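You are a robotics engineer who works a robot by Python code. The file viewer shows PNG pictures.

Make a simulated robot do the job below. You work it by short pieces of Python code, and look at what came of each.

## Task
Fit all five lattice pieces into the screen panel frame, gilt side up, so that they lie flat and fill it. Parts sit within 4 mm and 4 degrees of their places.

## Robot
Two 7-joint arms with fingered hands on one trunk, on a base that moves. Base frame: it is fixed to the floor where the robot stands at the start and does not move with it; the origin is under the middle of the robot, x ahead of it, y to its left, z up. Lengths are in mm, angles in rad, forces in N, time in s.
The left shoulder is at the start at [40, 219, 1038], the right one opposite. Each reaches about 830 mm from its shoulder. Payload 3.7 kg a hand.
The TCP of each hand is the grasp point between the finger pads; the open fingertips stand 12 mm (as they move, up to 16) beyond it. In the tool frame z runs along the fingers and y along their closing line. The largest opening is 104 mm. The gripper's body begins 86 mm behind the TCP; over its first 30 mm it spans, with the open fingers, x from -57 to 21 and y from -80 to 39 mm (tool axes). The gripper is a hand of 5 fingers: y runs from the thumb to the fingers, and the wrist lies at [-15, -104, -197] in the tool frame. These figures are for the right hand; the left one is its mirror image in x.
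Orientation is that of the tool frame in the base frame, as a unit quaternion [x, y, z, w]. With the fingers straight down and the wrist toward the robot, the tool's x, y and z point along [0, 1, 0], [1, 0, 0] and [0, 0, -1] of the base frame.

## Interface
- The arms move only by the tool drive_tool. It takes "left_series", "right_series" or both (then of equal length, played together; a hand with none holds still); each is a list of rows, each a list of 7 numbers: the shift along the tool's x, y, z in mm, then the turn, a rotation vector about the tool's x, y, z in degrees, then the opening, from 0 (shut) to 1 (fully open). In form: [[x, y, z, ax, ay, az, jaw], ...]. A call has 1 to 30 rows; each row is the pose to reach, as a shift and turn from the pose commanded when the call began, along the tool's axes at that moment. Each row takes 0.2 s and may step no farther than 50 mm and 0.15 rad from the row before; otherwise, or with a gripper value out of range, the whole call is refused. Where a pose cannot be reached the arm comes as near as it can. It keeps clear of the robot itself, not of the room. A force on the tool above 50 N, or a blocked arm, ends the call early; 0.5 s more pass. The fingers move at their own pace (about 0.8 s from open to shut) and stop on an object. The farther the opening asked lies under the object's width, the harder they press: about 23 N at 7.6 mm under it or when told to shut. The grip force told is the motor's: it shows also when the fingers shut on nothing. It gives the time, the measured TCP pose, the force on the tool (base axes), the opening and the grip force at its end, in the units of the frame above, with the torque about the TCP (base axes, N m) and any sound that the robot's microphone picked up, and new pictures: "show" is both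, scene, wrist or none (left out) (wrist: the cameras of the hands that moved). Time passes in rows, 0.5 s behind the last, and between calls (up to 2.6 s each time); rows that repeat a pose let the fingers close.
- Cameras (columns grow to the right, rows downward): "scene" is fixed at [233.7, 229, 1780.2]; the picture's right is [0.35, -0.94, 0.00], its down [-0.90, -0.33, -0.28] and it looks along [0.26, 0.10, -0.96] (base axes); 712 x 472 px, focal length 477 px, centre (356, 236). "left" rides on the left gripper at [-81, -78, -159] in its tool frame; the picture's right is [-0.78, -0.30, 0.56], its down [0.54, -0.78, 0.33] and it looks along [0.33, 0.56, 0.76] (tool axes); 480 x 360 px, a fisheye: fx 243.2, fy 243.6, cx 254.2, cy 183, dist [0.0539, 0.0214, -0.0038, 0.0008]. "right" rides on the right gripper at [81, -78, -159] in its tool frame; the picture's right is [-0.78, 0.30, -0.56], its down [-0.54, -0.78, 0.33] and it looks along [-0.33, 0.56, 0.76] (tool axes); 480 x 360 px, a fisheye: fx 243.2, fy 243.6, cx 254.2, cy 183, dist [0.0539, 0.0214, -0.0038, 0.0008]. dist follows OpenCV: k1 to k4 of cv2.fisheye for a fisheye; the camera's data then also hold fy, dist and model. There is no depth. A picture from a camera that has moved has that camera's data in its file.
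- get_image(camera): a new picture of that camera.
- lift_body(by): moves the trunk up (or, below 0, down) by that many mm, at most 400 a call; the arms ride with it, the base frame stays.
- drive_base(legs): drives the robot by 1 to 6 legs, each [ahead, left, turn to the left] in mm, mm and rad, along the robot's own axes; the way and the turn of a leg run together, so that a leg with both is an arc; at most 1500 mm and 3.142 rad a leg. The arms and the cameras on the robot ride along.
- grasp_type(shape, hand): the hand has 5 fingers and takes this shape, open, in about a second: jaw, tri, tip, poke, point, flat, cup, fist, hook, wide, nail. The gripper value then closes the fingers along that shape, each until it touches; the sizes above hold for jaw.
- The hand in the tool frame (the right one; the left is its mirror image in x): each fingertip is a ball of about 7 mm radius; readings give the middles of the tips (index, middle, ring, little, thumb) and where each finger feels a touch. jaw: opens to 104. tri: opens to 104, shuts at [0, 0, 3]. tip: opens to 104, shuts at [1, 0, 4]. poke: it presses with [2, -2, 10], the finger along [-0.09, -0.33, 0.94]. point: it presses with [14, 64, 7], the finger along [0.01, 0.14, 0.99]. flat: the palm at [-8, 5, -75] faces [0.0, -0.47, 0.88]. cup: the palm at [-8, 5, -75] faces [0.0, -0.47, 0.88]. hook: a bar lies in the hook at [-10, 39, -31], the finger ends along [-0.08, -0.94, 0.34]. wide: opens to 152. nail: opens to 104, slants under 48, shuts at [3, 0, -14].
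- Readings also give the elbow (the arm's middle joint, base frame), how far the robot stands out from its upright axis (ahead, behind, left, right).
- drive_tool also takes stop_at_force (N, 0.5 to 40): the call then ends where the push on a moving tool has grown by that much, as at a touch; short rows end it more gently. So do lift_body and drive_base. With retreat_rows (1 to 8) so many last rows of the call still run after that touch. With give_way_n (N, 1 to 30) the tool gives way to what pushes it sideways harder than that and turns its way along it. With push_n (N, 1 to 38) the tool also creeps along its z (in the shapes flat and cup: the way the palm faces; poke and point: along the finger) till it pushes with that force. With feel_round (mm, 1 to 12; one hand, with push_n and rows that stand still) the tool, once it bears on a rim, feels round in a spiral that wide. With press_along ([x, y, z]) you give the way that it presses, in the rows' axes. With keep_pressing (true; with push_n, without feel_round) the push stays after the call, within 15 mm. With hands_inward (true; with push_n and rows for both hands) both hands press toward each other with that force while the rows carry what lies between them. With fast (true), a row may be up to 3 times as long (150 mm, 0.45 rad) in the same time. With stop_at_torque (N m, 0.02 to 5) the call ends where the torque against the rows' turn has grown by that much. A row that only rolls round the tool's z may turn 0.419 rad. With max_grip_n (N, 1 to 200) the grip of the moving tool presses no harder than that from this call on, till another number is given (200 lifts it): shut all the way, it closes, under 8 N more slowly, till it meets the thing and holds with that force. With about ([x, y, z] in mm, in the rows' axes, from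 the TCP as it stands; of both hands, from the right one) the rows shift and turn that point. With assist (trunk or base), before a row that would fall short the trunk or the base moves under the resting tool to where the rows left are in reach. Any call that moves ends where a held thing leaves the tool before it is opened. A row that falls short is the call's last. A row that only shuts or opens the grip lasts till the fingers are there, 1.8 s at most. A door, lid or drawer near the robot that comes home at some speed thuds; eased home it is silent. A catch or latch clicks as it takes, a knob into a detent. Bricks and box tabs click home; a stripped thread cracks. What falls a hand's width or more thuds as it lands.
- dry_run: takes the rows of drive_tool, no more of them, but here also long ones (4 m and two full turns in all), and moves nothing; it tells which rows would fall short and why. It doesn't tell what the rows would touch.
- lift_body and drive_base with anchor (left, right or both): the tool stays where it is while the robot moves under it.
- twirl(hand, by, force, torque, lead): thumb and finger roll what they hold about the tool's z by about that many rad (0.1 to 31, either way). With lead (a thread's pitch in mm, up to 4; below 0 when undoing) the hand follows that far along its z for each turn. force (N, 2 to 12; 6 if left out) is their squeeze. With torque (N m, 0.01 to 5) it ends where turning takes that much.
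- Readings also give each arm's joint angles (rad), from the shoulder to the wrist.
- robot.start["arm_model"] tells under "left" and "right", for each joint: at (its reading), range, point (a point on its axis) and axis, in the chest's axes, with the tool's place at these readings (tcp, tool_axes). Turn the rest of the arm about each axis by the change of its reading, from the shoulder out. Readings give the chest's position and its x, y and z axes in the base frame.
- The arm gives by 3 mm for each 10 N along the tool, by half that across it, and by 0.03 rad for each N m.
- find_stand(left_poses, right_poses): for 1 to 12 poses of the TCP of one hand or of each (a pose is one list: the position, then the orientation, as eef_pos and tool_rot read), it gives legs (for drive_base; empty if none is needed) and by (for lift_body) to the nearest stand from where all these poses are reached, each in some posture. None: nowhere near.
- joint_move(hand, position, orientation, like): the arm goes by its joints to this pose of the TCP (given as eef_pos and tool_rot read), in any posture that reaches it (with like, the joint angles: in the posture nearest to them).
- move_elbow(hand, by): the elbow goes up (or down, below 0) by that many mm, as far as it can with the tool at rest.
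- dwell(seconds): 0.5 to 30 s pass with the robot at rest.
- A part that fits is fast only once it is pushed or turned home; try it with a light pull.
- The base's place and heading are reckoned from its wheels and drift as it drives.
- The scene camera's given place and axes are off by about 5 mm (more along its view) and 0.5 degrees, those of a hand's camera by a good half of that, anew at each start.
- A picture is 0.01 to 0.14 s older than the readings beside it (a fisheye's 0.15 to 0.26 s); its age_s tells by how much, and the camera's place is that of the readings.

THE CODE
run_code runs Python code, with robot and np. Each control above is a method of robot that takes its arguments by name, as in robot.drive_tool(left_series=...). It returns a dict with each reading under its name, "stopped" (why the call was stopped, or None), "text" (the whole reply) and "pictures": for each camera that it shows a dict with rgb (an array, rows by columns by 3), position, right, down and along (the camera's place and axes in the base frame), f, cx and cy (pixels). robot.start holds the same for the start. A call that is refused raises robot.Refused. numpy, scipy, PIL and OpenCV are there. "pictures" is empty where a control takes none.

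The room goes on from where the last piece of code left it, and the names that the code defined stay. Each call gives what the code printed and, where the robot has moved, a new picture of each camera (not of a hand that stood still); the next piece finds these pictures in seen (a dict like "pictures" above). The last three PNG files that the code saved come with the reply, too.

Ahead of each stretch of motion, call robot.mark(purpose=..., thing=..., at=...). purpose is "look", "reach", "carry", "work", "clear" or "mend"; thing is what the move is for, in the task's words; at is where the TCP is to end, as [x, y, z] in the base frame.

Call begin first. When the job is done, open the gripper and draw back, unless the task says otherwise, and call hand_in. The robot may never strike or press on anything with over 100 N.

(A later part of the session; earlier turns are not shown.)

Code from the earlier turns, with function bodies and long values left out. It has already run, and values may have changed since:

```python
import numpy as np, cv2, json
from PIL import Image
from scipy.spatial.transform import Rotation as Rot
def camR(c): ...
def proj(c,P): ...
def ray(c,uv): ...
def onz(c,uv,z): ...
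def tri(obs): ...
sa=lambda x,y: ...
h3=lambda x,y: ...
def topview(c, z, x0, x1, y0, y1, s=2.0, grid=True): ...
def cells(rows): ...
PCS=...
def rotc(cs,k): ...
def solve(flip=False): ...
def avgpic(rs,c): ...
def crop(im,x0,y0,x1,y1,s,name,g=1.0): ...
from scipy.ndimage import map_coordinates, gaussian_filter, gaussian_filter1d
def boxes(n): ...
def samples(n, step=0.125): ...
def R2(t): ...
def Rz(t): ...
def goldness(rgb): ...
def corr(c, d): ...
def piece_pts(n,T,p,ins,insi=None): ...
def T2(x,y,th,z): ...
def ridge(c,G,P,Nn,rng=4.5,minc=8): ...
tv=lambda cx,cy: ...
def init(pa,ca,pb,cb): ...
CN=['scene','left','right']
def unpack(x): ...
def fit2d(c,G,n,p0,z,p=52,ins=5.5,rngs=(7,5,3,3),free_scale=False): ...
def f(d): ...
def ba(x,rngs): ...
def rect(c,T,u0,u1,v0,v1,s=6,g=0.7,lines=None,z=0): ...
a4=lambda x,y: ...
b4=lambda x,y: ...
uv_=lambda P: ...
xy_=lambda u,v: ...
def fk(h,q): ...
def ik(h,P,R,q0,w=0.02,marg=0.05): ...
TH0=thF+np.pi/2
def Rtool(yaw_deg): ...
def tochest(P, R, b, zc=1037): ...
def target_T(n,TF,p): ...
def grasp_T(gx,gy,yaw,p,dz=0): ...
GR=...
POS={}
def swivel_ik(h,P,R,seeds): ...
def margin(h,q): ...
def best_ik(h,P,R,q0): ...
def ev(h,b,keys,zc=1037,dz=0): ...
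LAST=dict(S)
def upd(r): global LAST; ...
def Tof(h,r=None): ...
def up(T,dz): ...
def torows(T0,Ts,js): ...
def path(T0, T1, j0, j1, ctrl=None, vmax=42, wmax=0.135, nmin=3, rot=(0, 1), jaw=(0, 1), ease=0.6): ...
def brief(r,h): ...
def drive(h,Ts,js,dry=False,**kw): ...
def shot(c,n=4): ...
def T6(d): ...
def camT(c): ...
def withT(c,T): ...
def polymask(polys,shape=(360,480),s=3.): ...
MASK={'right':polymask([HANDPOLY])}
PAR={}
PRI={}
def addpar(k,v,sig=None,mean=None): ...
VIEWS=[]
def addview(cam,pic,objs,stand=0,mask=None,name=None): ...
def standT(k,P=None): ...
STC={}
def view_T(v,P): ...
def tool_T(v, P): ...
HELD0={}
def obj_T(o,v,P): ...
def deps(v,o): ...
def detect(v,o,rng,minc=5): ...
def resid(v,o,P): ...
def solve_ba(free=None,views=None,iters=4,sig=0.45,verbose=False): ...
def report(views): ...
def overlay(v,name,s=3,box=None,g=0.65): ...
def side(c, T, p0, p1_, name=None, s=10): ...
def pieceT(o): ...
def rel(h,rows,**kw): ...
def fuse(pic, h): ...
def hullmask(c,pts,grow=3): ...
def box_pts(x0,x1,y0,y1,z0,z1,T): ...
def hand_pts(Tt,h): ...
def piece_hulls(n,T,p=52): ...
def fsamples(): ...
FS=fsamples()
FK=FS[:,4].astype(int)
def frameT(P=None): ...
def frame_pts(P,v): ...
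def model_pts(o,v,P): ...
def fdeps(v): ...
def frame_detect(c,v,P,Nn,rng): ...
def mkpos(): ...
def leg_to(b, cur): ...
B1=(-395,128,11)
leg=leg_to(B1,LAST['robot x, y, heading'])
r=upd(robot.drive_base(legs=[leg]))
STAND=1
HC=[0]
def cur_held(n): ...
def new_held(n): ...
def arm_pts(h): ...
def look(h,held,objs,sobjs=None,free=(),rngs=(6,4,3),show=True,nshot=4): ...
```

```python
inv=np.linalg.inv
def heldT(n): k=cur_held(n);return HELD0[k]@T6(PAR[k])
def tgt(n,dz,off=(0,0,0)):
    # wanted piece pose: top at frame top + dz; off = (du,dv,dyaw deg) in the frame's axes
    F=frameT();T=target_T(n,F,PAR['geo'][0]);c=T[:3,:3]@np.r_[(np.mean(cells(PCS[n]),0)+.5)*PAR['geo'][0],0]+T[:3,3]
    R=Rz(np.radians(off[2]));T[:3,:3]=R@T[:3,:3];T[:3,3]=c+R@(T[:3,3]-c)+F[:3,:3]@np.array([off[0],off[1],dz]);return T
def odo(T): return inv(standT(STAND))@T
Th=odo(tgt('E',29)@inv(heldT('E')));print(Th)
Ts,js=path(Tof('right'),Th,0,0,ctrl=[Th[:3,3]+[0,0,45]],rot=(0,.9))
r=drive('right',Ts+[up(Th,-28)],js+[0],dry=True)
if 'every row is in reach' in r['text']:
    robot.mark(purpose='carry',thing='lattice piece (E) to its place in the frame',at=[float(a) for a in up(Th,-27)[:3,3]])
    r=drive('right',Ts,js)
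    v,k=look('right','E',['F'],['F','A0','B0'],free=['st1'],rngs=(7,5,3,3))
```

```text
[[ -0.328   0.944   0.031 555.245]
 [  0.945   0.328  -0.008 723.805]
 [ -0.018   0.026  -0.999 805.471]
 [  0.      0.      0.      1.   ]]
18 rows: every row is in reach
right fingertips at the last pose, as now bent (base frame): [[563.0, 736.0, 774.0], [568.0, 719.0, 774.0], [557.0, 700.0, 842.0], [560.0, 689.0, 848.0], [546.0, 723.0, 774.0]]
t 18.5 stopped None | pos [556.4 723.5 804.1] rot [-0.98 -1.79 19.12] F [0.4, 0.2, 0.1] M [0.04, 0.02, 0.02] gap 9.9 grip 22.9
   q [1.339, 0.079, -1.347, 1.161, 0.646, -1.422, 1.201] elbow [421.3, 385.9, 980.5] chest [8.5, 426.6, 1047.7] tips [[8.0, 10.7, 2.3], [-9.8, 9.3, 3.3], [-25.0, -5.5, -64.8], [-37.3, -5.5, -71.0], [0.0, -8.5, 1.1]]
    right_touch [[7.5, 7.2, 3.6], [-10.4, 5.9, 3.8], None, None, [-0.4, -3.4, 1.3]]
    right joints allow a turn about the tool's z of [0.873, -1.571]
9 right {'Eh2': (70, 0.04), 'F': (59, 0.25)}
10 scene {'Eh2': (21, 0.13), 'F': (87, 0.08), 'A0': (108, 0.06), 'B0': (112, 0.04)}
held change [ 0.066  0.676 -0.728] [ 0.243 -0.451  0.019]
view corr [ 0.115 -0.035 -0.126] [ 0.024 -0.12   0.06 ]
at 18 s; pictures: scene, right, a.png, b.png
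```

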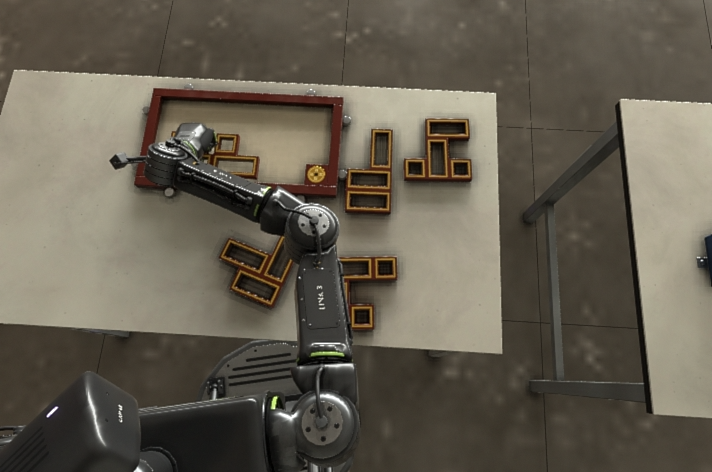

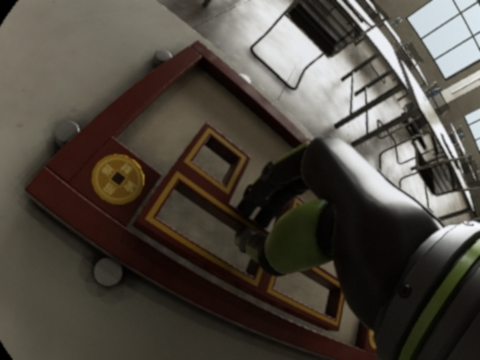

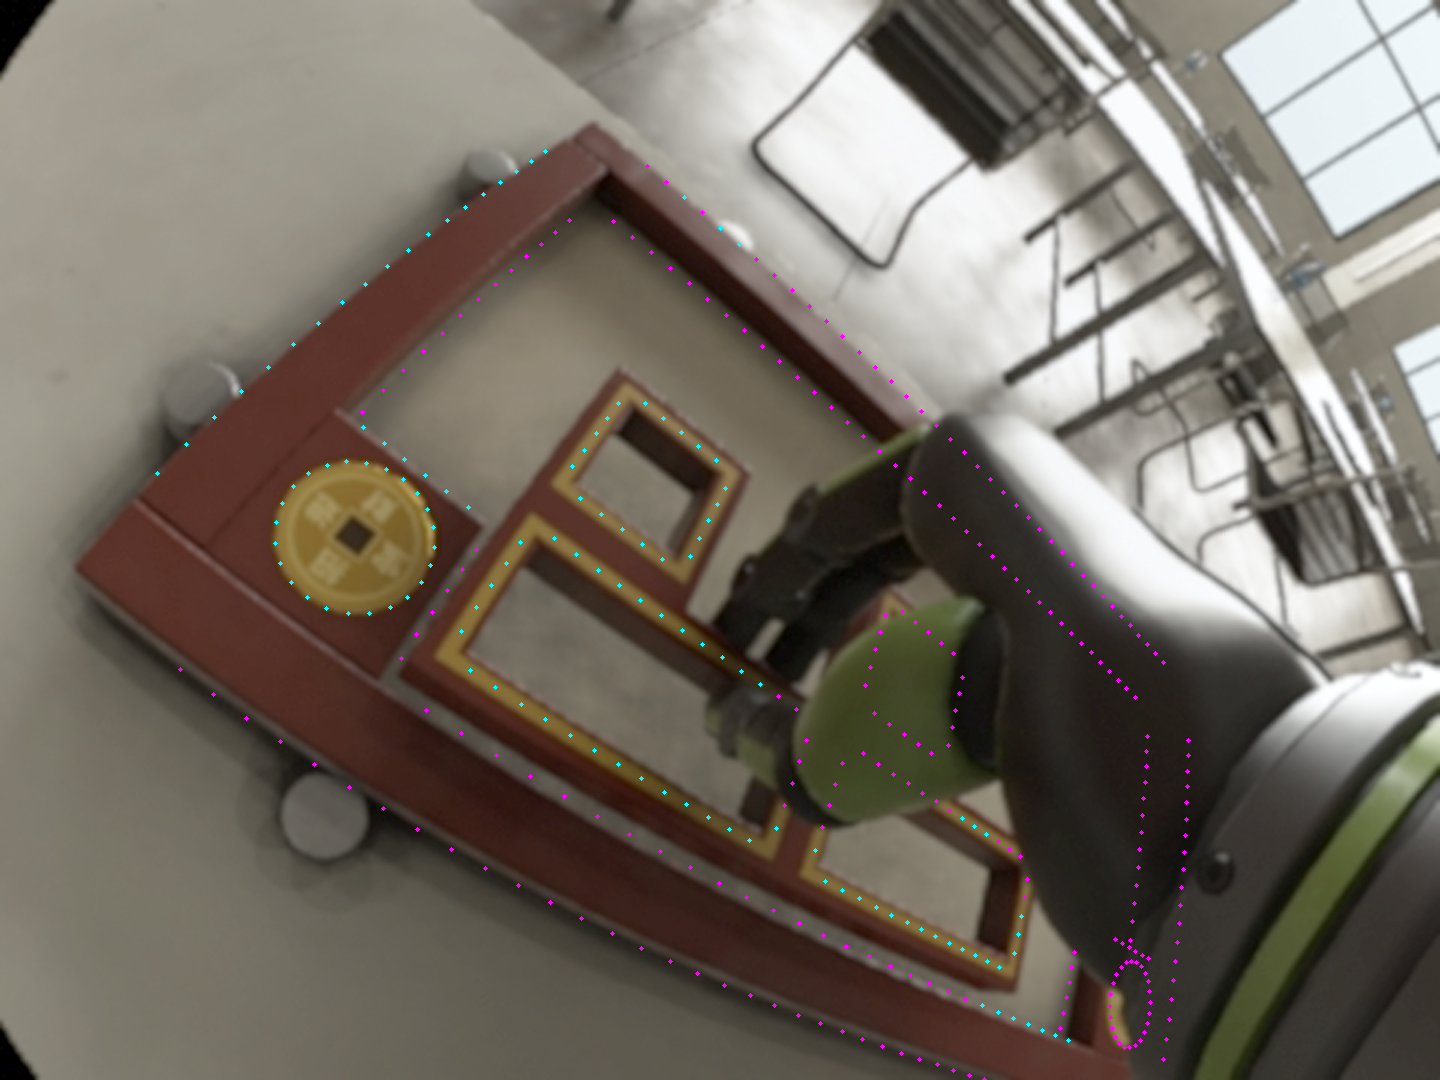

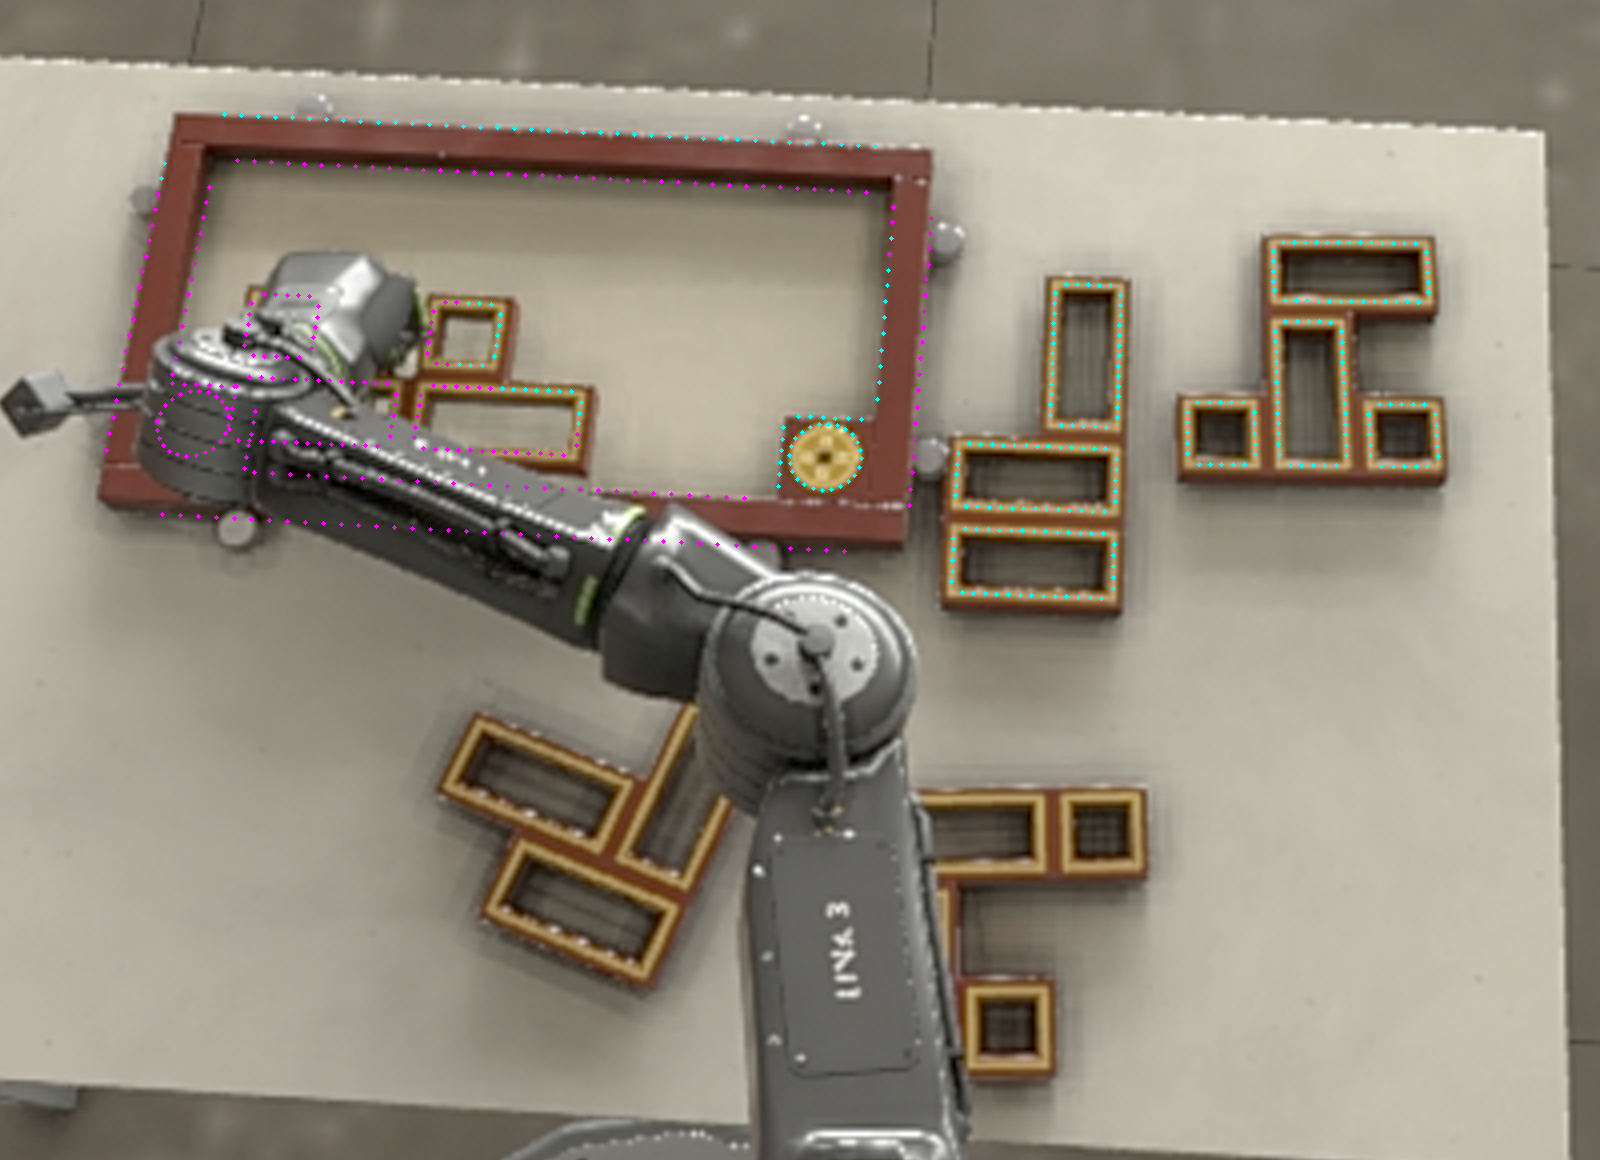

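```python
cv=withT(v['pic'],view_T(v,PAR));p=PAR['geo'][0]
Image.fromarray(rect(cv,frameT(),-40,260,-40,130,5,g=.5,lines=p)).save('a.png')
Image.fromarray(rect(cv,frameT(),-40,440,-40,250,3,g=.5,lines=p)).save('b.png')
```

```text
at 18 s; pictures: a.png, b.png
```

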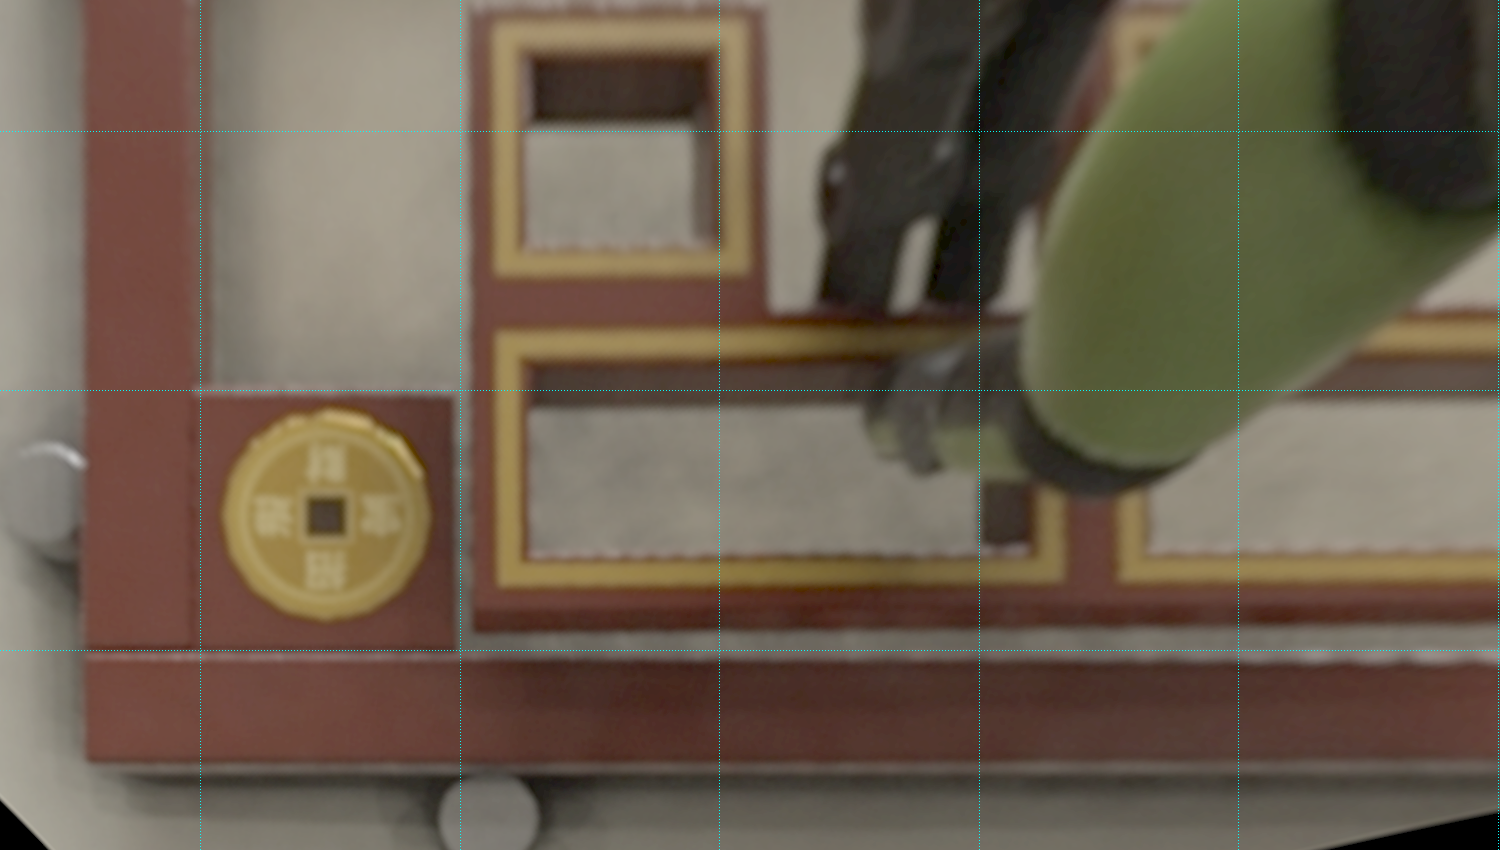

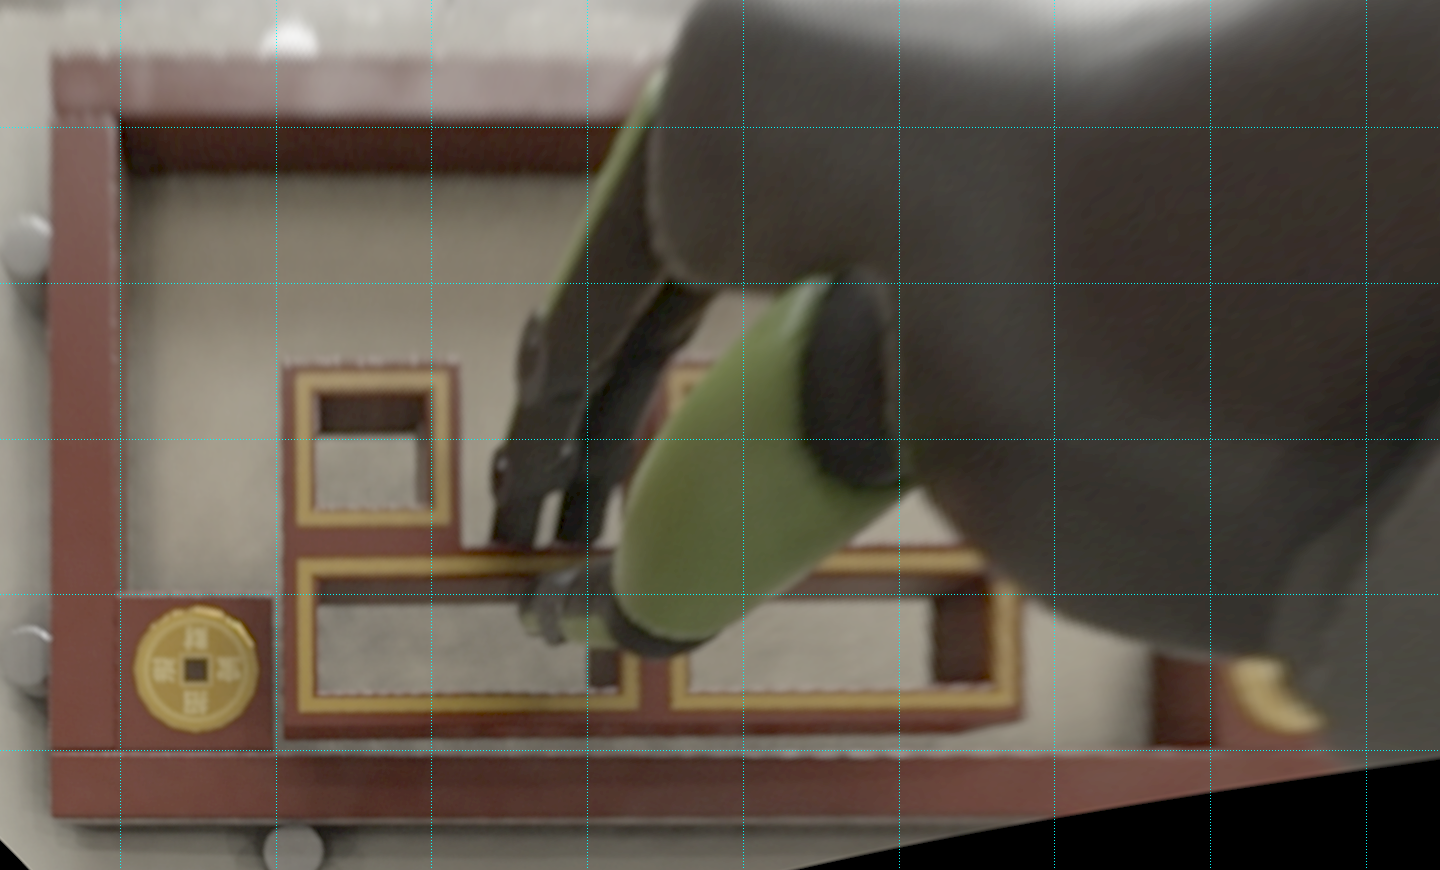

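```python
def frame_pts(P,v):
    zt,c,wd,bi,rz,rr,fd,oh=P['Fg'];p=P['geo'][0];T=frameT(P);eb=P['eb:'+v['cam']]
    o=np.choose(FK,[-c,c+wd,-bi,rr]);q=FS[:,:2]*p+FS[:,2:4]*o[:,None]
    Nn=np.c_[FS[:,2:4],np.zeros(len(FS))]@T[:3,:3].T
    if 'fpx' not in v:
        W=np.c_[q,np.zeros(len(q))]@T[:3,:3].T+T[:3,3];VT=view_T(v,P);d=VT[:3,3]-W;v['facing']=(d*Nn).sum(1)/d[:,2]
        cc=withT(v['pic'],VT);v['fpx']=1/np.maximum(np.linalg.norm(proj(cc,W+Nn)-proj(cc,W),axis=1),.2)
    q=q+FS[:,2:4]*(np.where(FK==3,eb[1],eb[0]+eb[2]*(FS[:,3]>.5))*v['fpx'])[:,None]
    z=np.where(FK==3,rz,np.where(v['facing']>0,-np.where(FK==1,oh,fd),0))
    return np.c_[q,z]@T[:3,:3].T+T[:3,3],Nn
for c in CN: addpar('eb:'+c,[0.,0.,0.],[.3,.3,.3])
PRI['Fg']=(np.array([1.,1,22.,1.,1.5,20.8,14.,17.]),np.array([3,.5,1,.5,1.5,1,3,3]));PAR['Fg']=PRI['Fg'][0].copy()
def frame_detect(c,v,P,Nn,rng):
    a=c['rgb'].astype(float);RED=(a[...,0]-1.08*a[...,1]);GLD=v['G'];LUM=a[...,1]
    ts=np.arange(-rng-3,rng+3.01,0.25);Tn=np.cross(Nn,[0,0,1.]);acc=0;red=0
    for o in (-2,0,2):
        Q=(P[:,None,:]+ts[None,:,None]*Nn[:,None,:]+o*Tn[:,None,:]*(FK!=3)[:,None,None]).reshape(-1,3);uv=proj(c,Q)
        m=lambda I:map_coordinates(I,[uv[:,1],uv[:,0]],order=3,mode='nearest',prefilter=False).reshape(len(P),-1)
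        acc=acc+np.where((FK==3)[:,None],m(GLD),-m(LUM))/3;red=red+m(RED)/3
    sm=gaussian_filter1d(acc,2,axis=1);d=-gaussian_filter1d(acc,3,axis=1,order=1);i=d[:,12:-12].argmax(1)+12;r=np.arange(len(P))
    a_,b_,c_=d[r,i-1],d[r,i],d[r,i+1];t=ts[i]+0.25*0.5*(a_-c_)/np.minimum(a_-2*b_+c_,-1e-6)
    i0=np.maximum(i-12,0);i1=np.minimum(i+12,len(ts)-1)
    uv=proj(c,P+t[:,None]*Nn);H,W=RED.shape
    ok=(i>12)&(i<len(ts)-13)&(sm[r,i0]-sm[r,i1]>12)&((FK==3)|((red[r,i0]>8)&(red[r,i1]<red[r,i0]*.5)))&(uv[:,0]>3)&(uv[:,0]<W-4)&(uv[:,1]>3)&(uv[:,1]<H-4)
    ok&=(FK==3)|(v['facing']<=0)
    return uv,ok
def full(rngs=(3,),redetect=True):
    for rng in rngs:
        if redetect:
            for w in VIEWS:
                for o in w['objs']: detect(w,o,rng)
        sd=solve_ba(sig=0.2,iters=3)
    return sd
sd=full((4,3));report(VIEWS)
for q in ['geo','F','Fg','eb:scene','eb:left','eb:right','st1','cam:right']: print(q,PAR[q],sd[q])
def status(n,v,k):
    T=obj_T(k,v,PAR);F=frameT();Tn=target_T(n,F,PAR['geo'][0]);c=np.r_[(np.mean(cells(PCS[n]),0)+.5)*PAR['geo'][0],0,1]
    d=F[:3,:3].T@(T@c-Tn@c)[:3];rv=np.degrees(F[:3,:3].T@Rot.from_matrix(T[:3,:3]@Tn[:3,:3].T).as_rotvec())
    print(n,'offset u,v,z(top over frame top)',d.round(2),'rot u,v,z deg',rv.round(2));return d,rv
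status('E',v,k);overlay(v,'a.png')
```

```text
0 scene {'A0': (108, 0.05), 'B0': (112, 0.04), 'C0': (108, 0.04), 'D0': (112, 0.04), 'E0': (112, 0.04), 'F': (158, 0.12)}
1 left {'A0': (65, 0.05), 'B0': (23, 0.05), 'C0': (108, 0.05), 'D0': (112, 0.04), 'E0': (61, 0.04), 'F': (57, 0.11)}
2 right {'A0': (97, 0.05), 'B0': (63, 0.05), 'D0': (50, 0.04), 'E0': (112, 0.05), 'F': (45, 0.13)}
3 right {'C0': (59, 0.05), 'D0': (74, 0.04), 'E0': (81, 0.04)}
4 right {'C0': (58, 0.05), 'D0': (78, 0.05), 'E0': (62, 0.05)}
5 right {'Eh': (70, 0.05), 'C0': (61, 0.05)}
6 scene {'Eh': (49, 0.04), 'A0': (108, 0.05), 'B0': (112, 0.04), 'C0': (108, 0.04), 'D0': (112, 0.04), 'F': (159, 0.11)}
7 right {'Eh1': (71, 0.04), 'C0': (24, 0.14)}
8 scene {'Eh1': (31, 0.08), 'F': (91, 0.09), 'A0': (108, 0.05), 'B0': (112, 0.04)}
9 right {'Eh2': (70, 0.04), 'F': (78, 0.11)}
10 scene {'Eh2': (21, 0.11), 'F': (86, 0.09), 'A0': (108, 0.05), 'B0': (112, 0.04)}
geo [ 52.002   6.764 776.909] [0.11  0.017 0.825]
F [469.075 842.23   -1.273] [1.66  1.694 0.002]
Fg [ 2.153  1.402 20.209  1.082  1.47  19.987 14.    17.   ] [0.501 0.161 0.311 0.17  0.474 0.133 3.    3.   ]
eb:scene [ 0.388  0.19  -0.622] [0.087 0.058 0.076]
eb:left [-0.368  0.112  0.19 ] [0.112 0.081 0.161]
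eb:right [ 0.315  0.134 -0.928] [0.173 0.108 0.142]
st1 [-1.305 -1.109 -0.244  0.001  0.001  0.019] [1.474 1.61  0.689 0.001 0.001 0.001]
cam:right [ 1.673  2.013  1.144  0.004  0.003 -0.004] [0.573 0.485 0.733 0.001 0.001 0.002]
E offset u,v,z(top over frame top) [ 0.95 -0.26 27.98] rot u,v,z deg [-0.23 -0.43  0.28]
at 18 s; pictures: a.png
```

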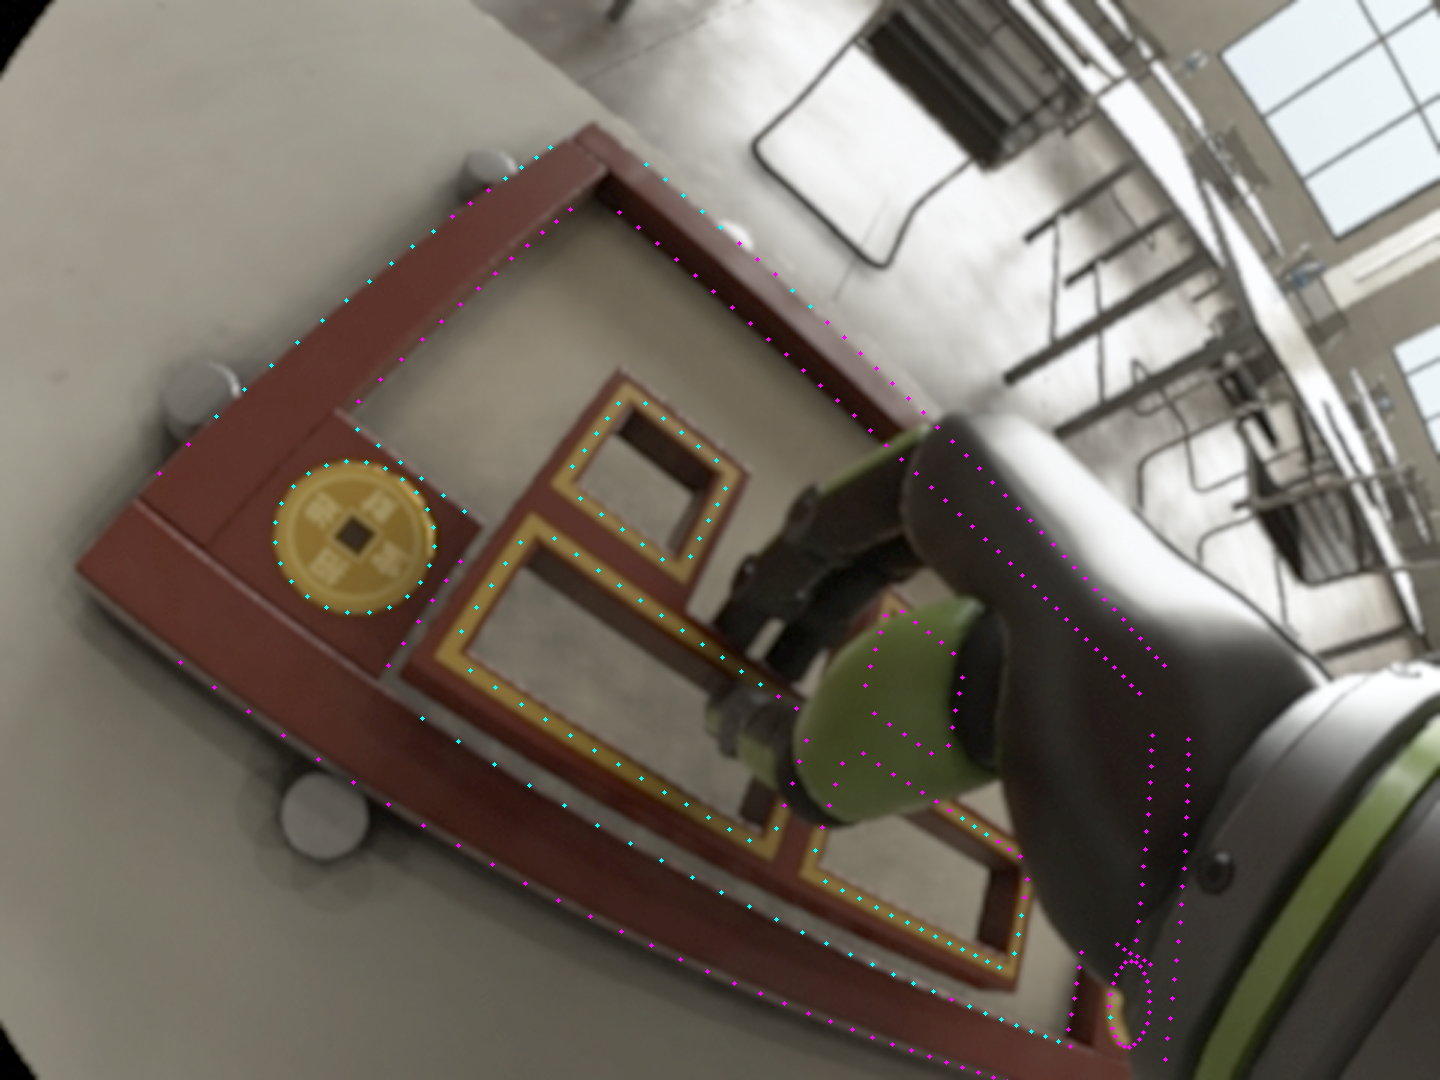

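```python
def lower(h,n,v,off=(0,0,0),zs=(23,19,14,9,4,1,-2,-4),force=4,**kw):
    T0=tool_T(v,PAR);Ts=[tgt(n,z,off)@inv(heldT(n)) for z in zs]
    r=upd(robot.drive_tool(**{h+'_series':torows(T0,Ts,[0]*len(Ts))},stop_at_force=force,**kw));brief(r,h);return r
r=lower('right','E',v,(0,-.4,0))
v,k=look('right','E',['F'],['F'],rngs=(4,3));status('E',v,k)
```

```text
t 20.1 stopped stopped in row 6 (right hand): the force on the tool changed by as much as was asked; the commanded pose now lies on the row's line, as far along as the tool got | pos [555.2 725.7 788.8] rot [-0.41 -1.87 19.12] F [-0.6, 0.7, 0.2] M [0.03, 0.08, -0.01] gap 9.2 grip 22.9
   q [1.309, 0.077, -1.353, 1.154, 0.618, -1.393, 1.215] elbow [418.7, 383.4, 970.2] chest [8.4, 426.5, 1047.7] tips [[8.5, 10.8, 3.5], [-7.3, 12.1, 3.7], [-25.0, -5.5, -64.8], [-37.3, -5.5, -71.0], [-1.4, -7.8, 1.2]]
    right_touch [[7.0, 7.0, 2.5], [-7.7, 7.3, 3.9], None, None, [-0.5, -3.3, 1.8]]
    right joints allow a turn about the tool's z of [0.873, -1.571]
    stopped in row 6 (right hand) the force on the tool changed by as much as was asked; the commanded pose now lies on the row's line, as far along as the tool got
11 right {'Eh3': (58, 0.06), 'F': (59, 0.19)}
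12 scene {'Eh3': (23, 0.03), 'F': (89, 0.11)}
held change [12.46  -7.109  1.667] [-4.251 -5.098  9.409]
view corr [ 0.107 -1.341  0.886] [-0.097  0.05   0.103]
E offset u,v,z(top over frame top) [ 0.21  4.07 10.79] rot u,v,z deg [-5.14  4.35  9.49]
at 20 s; pictures: scene, right, a.png, b.png
```

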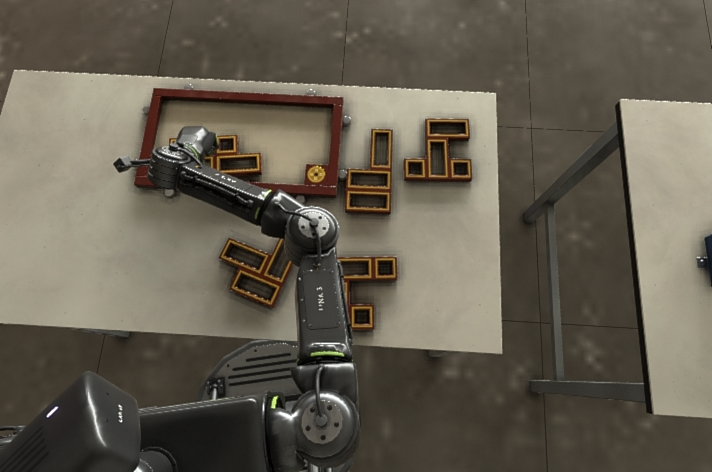

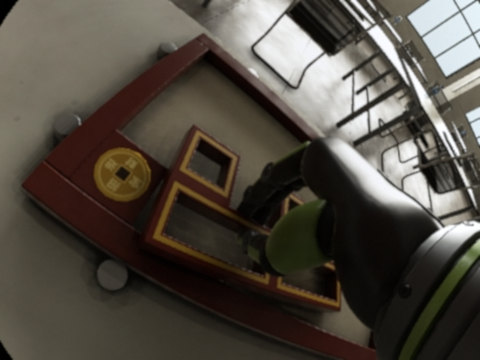

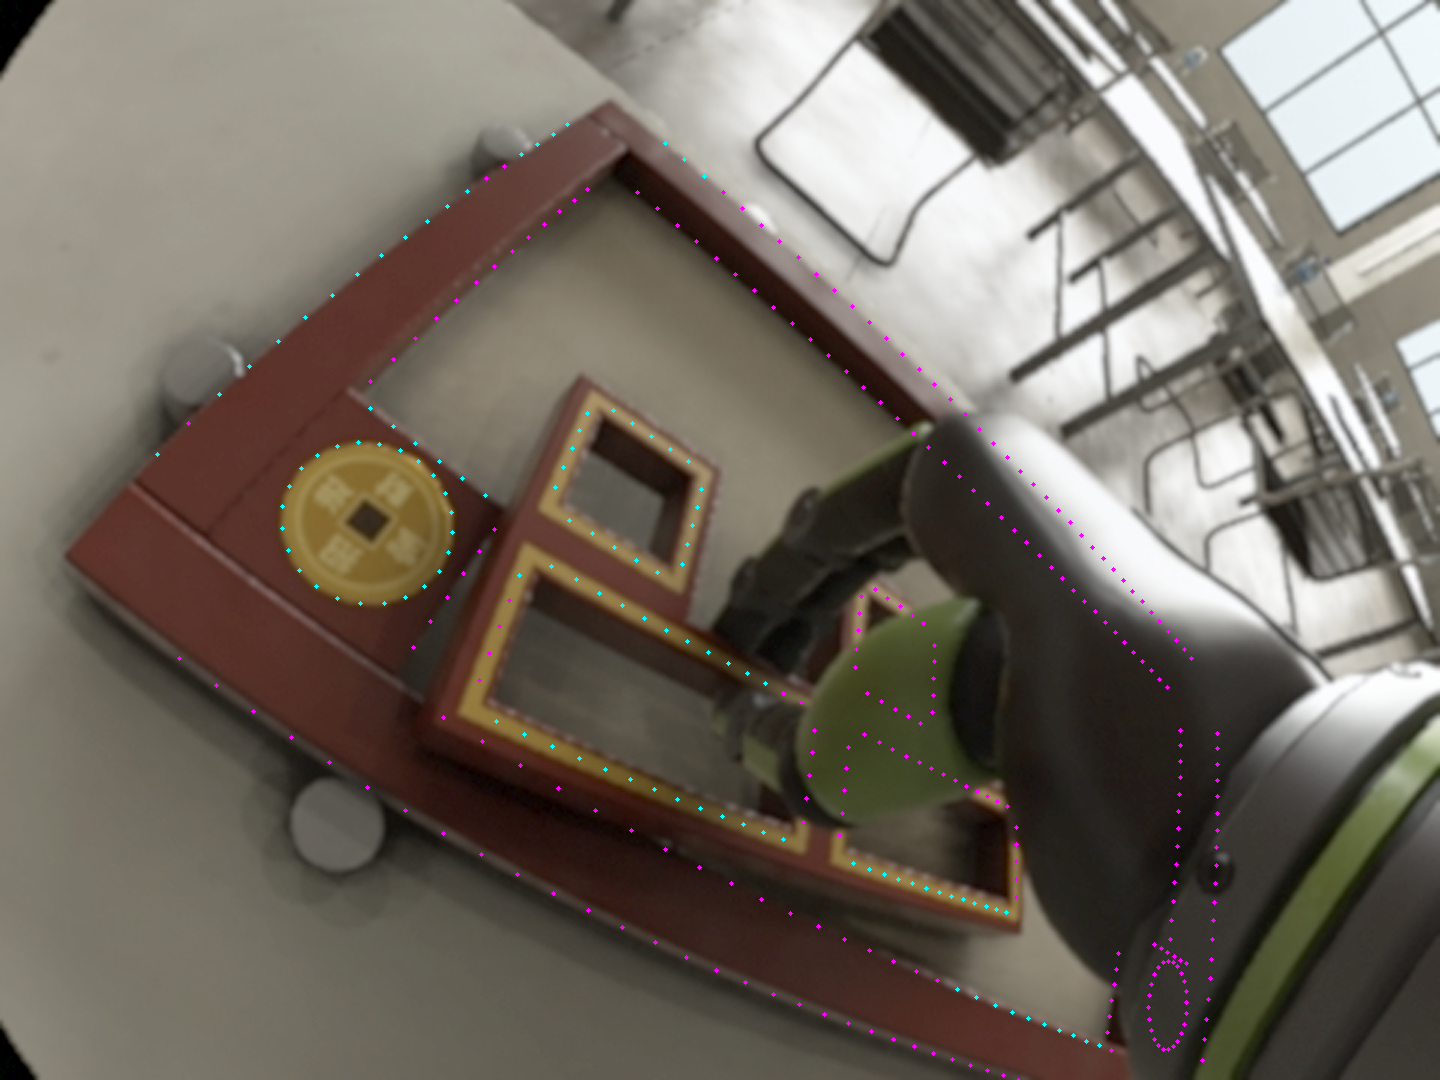

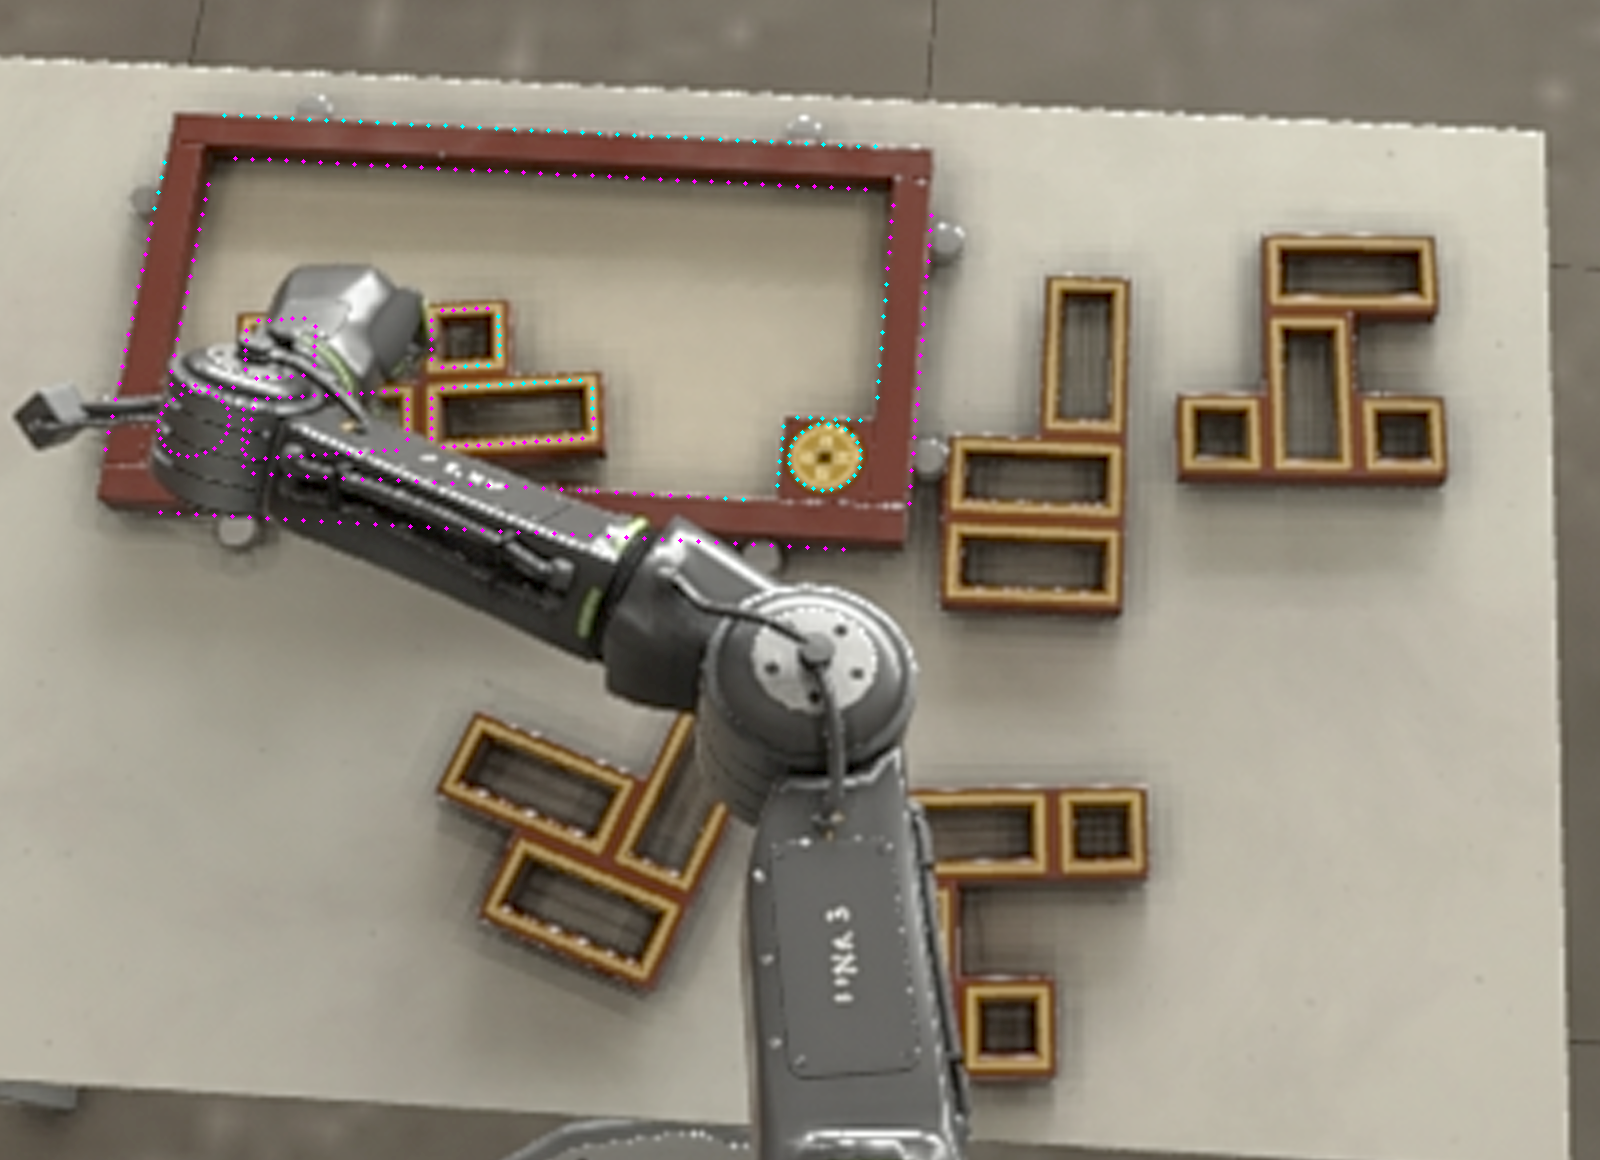

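```python
def relmove(h,v,Tw,**kw):
    T0=tool_T(v,PAR);pk={a:kw.pop(a) for a in ('ctrl','vmax','wmax','nmin','rot') if a in kw}
    Ts,js=path(T0,Tw,0,0,**pk)
    r=upd(robot.drive_tool(**{h+'_series':torows(T0,Ts,js)},**kw));brief(r,h);return r
Tw=tgt('E',21,(4,4,0))@inv(heldT('E'));T0=tool_T(v,PAR);print(Tw[:3,3]-T0[:3,3])
robot.mark(purpose='mend',thing='lattice piece (E), caught on the rim',at=[float(a) for a in odo(Tw)[:3,3]])
r=relmove('right',v,Tw,ctrl=[T0[:3,3]+[0,0,12]],wmax=.06,rot=(.2,1),nmin=4)
v,k=look('right','E',['F'],['F'],rngs=(6,4,3));status('E',v,k)
```

```text
[ 4.74  -2.711  8.57 ]
t 21.4 stopped None | pos [559.4 723.2 797.7] rot [-4.38 -7.47  9.41] F [-0.2, 0.1, -0.8] M [-0.01, -0.01, 0.02] gap 8.7 grip 22.6
   q [1.332, -0.009, -1.4, 1.089, 0.51, -1.532, 1.356] elbow [410.2, 409.8, 977.1] chest [8.4, 426.8, 1047.7] tips [[8.5, 10.8, 3.5], [-4.6, 9.6, 2.9], [-25.0, -5.5, -64.8], [-37.3, -5.5, -71.0], [0.1, -9.1, 1.3]]
    right_touch [[7.9, 5.2, 3.1], [-5.6, 5.9, 1.6], None, None, [1.0, -4.2, 1.9]]
    right joints allow a turn about the tool's z of [0.698, -1.92]
13 right {'Eh4': (63, 0.06), 'F': (56, 0.42)}
14 scene {'Eh4': (30, 0.24), 'F': (96, 0.08)}
held change [-4.15   1.939 -0.754] [ 1.547  1.671 -3.57 ]
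view corr [-0.387  0.997 -0.955] [ 0.029 -0.133 -0.052]
E offset u,v,z(top over frame top) [ 1.62 -0.59 21.3 ] rot u,v,z deg [ 1.59 -1.57 -3.62]
at 21 s; pictures: scene, right, a.png, b.png
```

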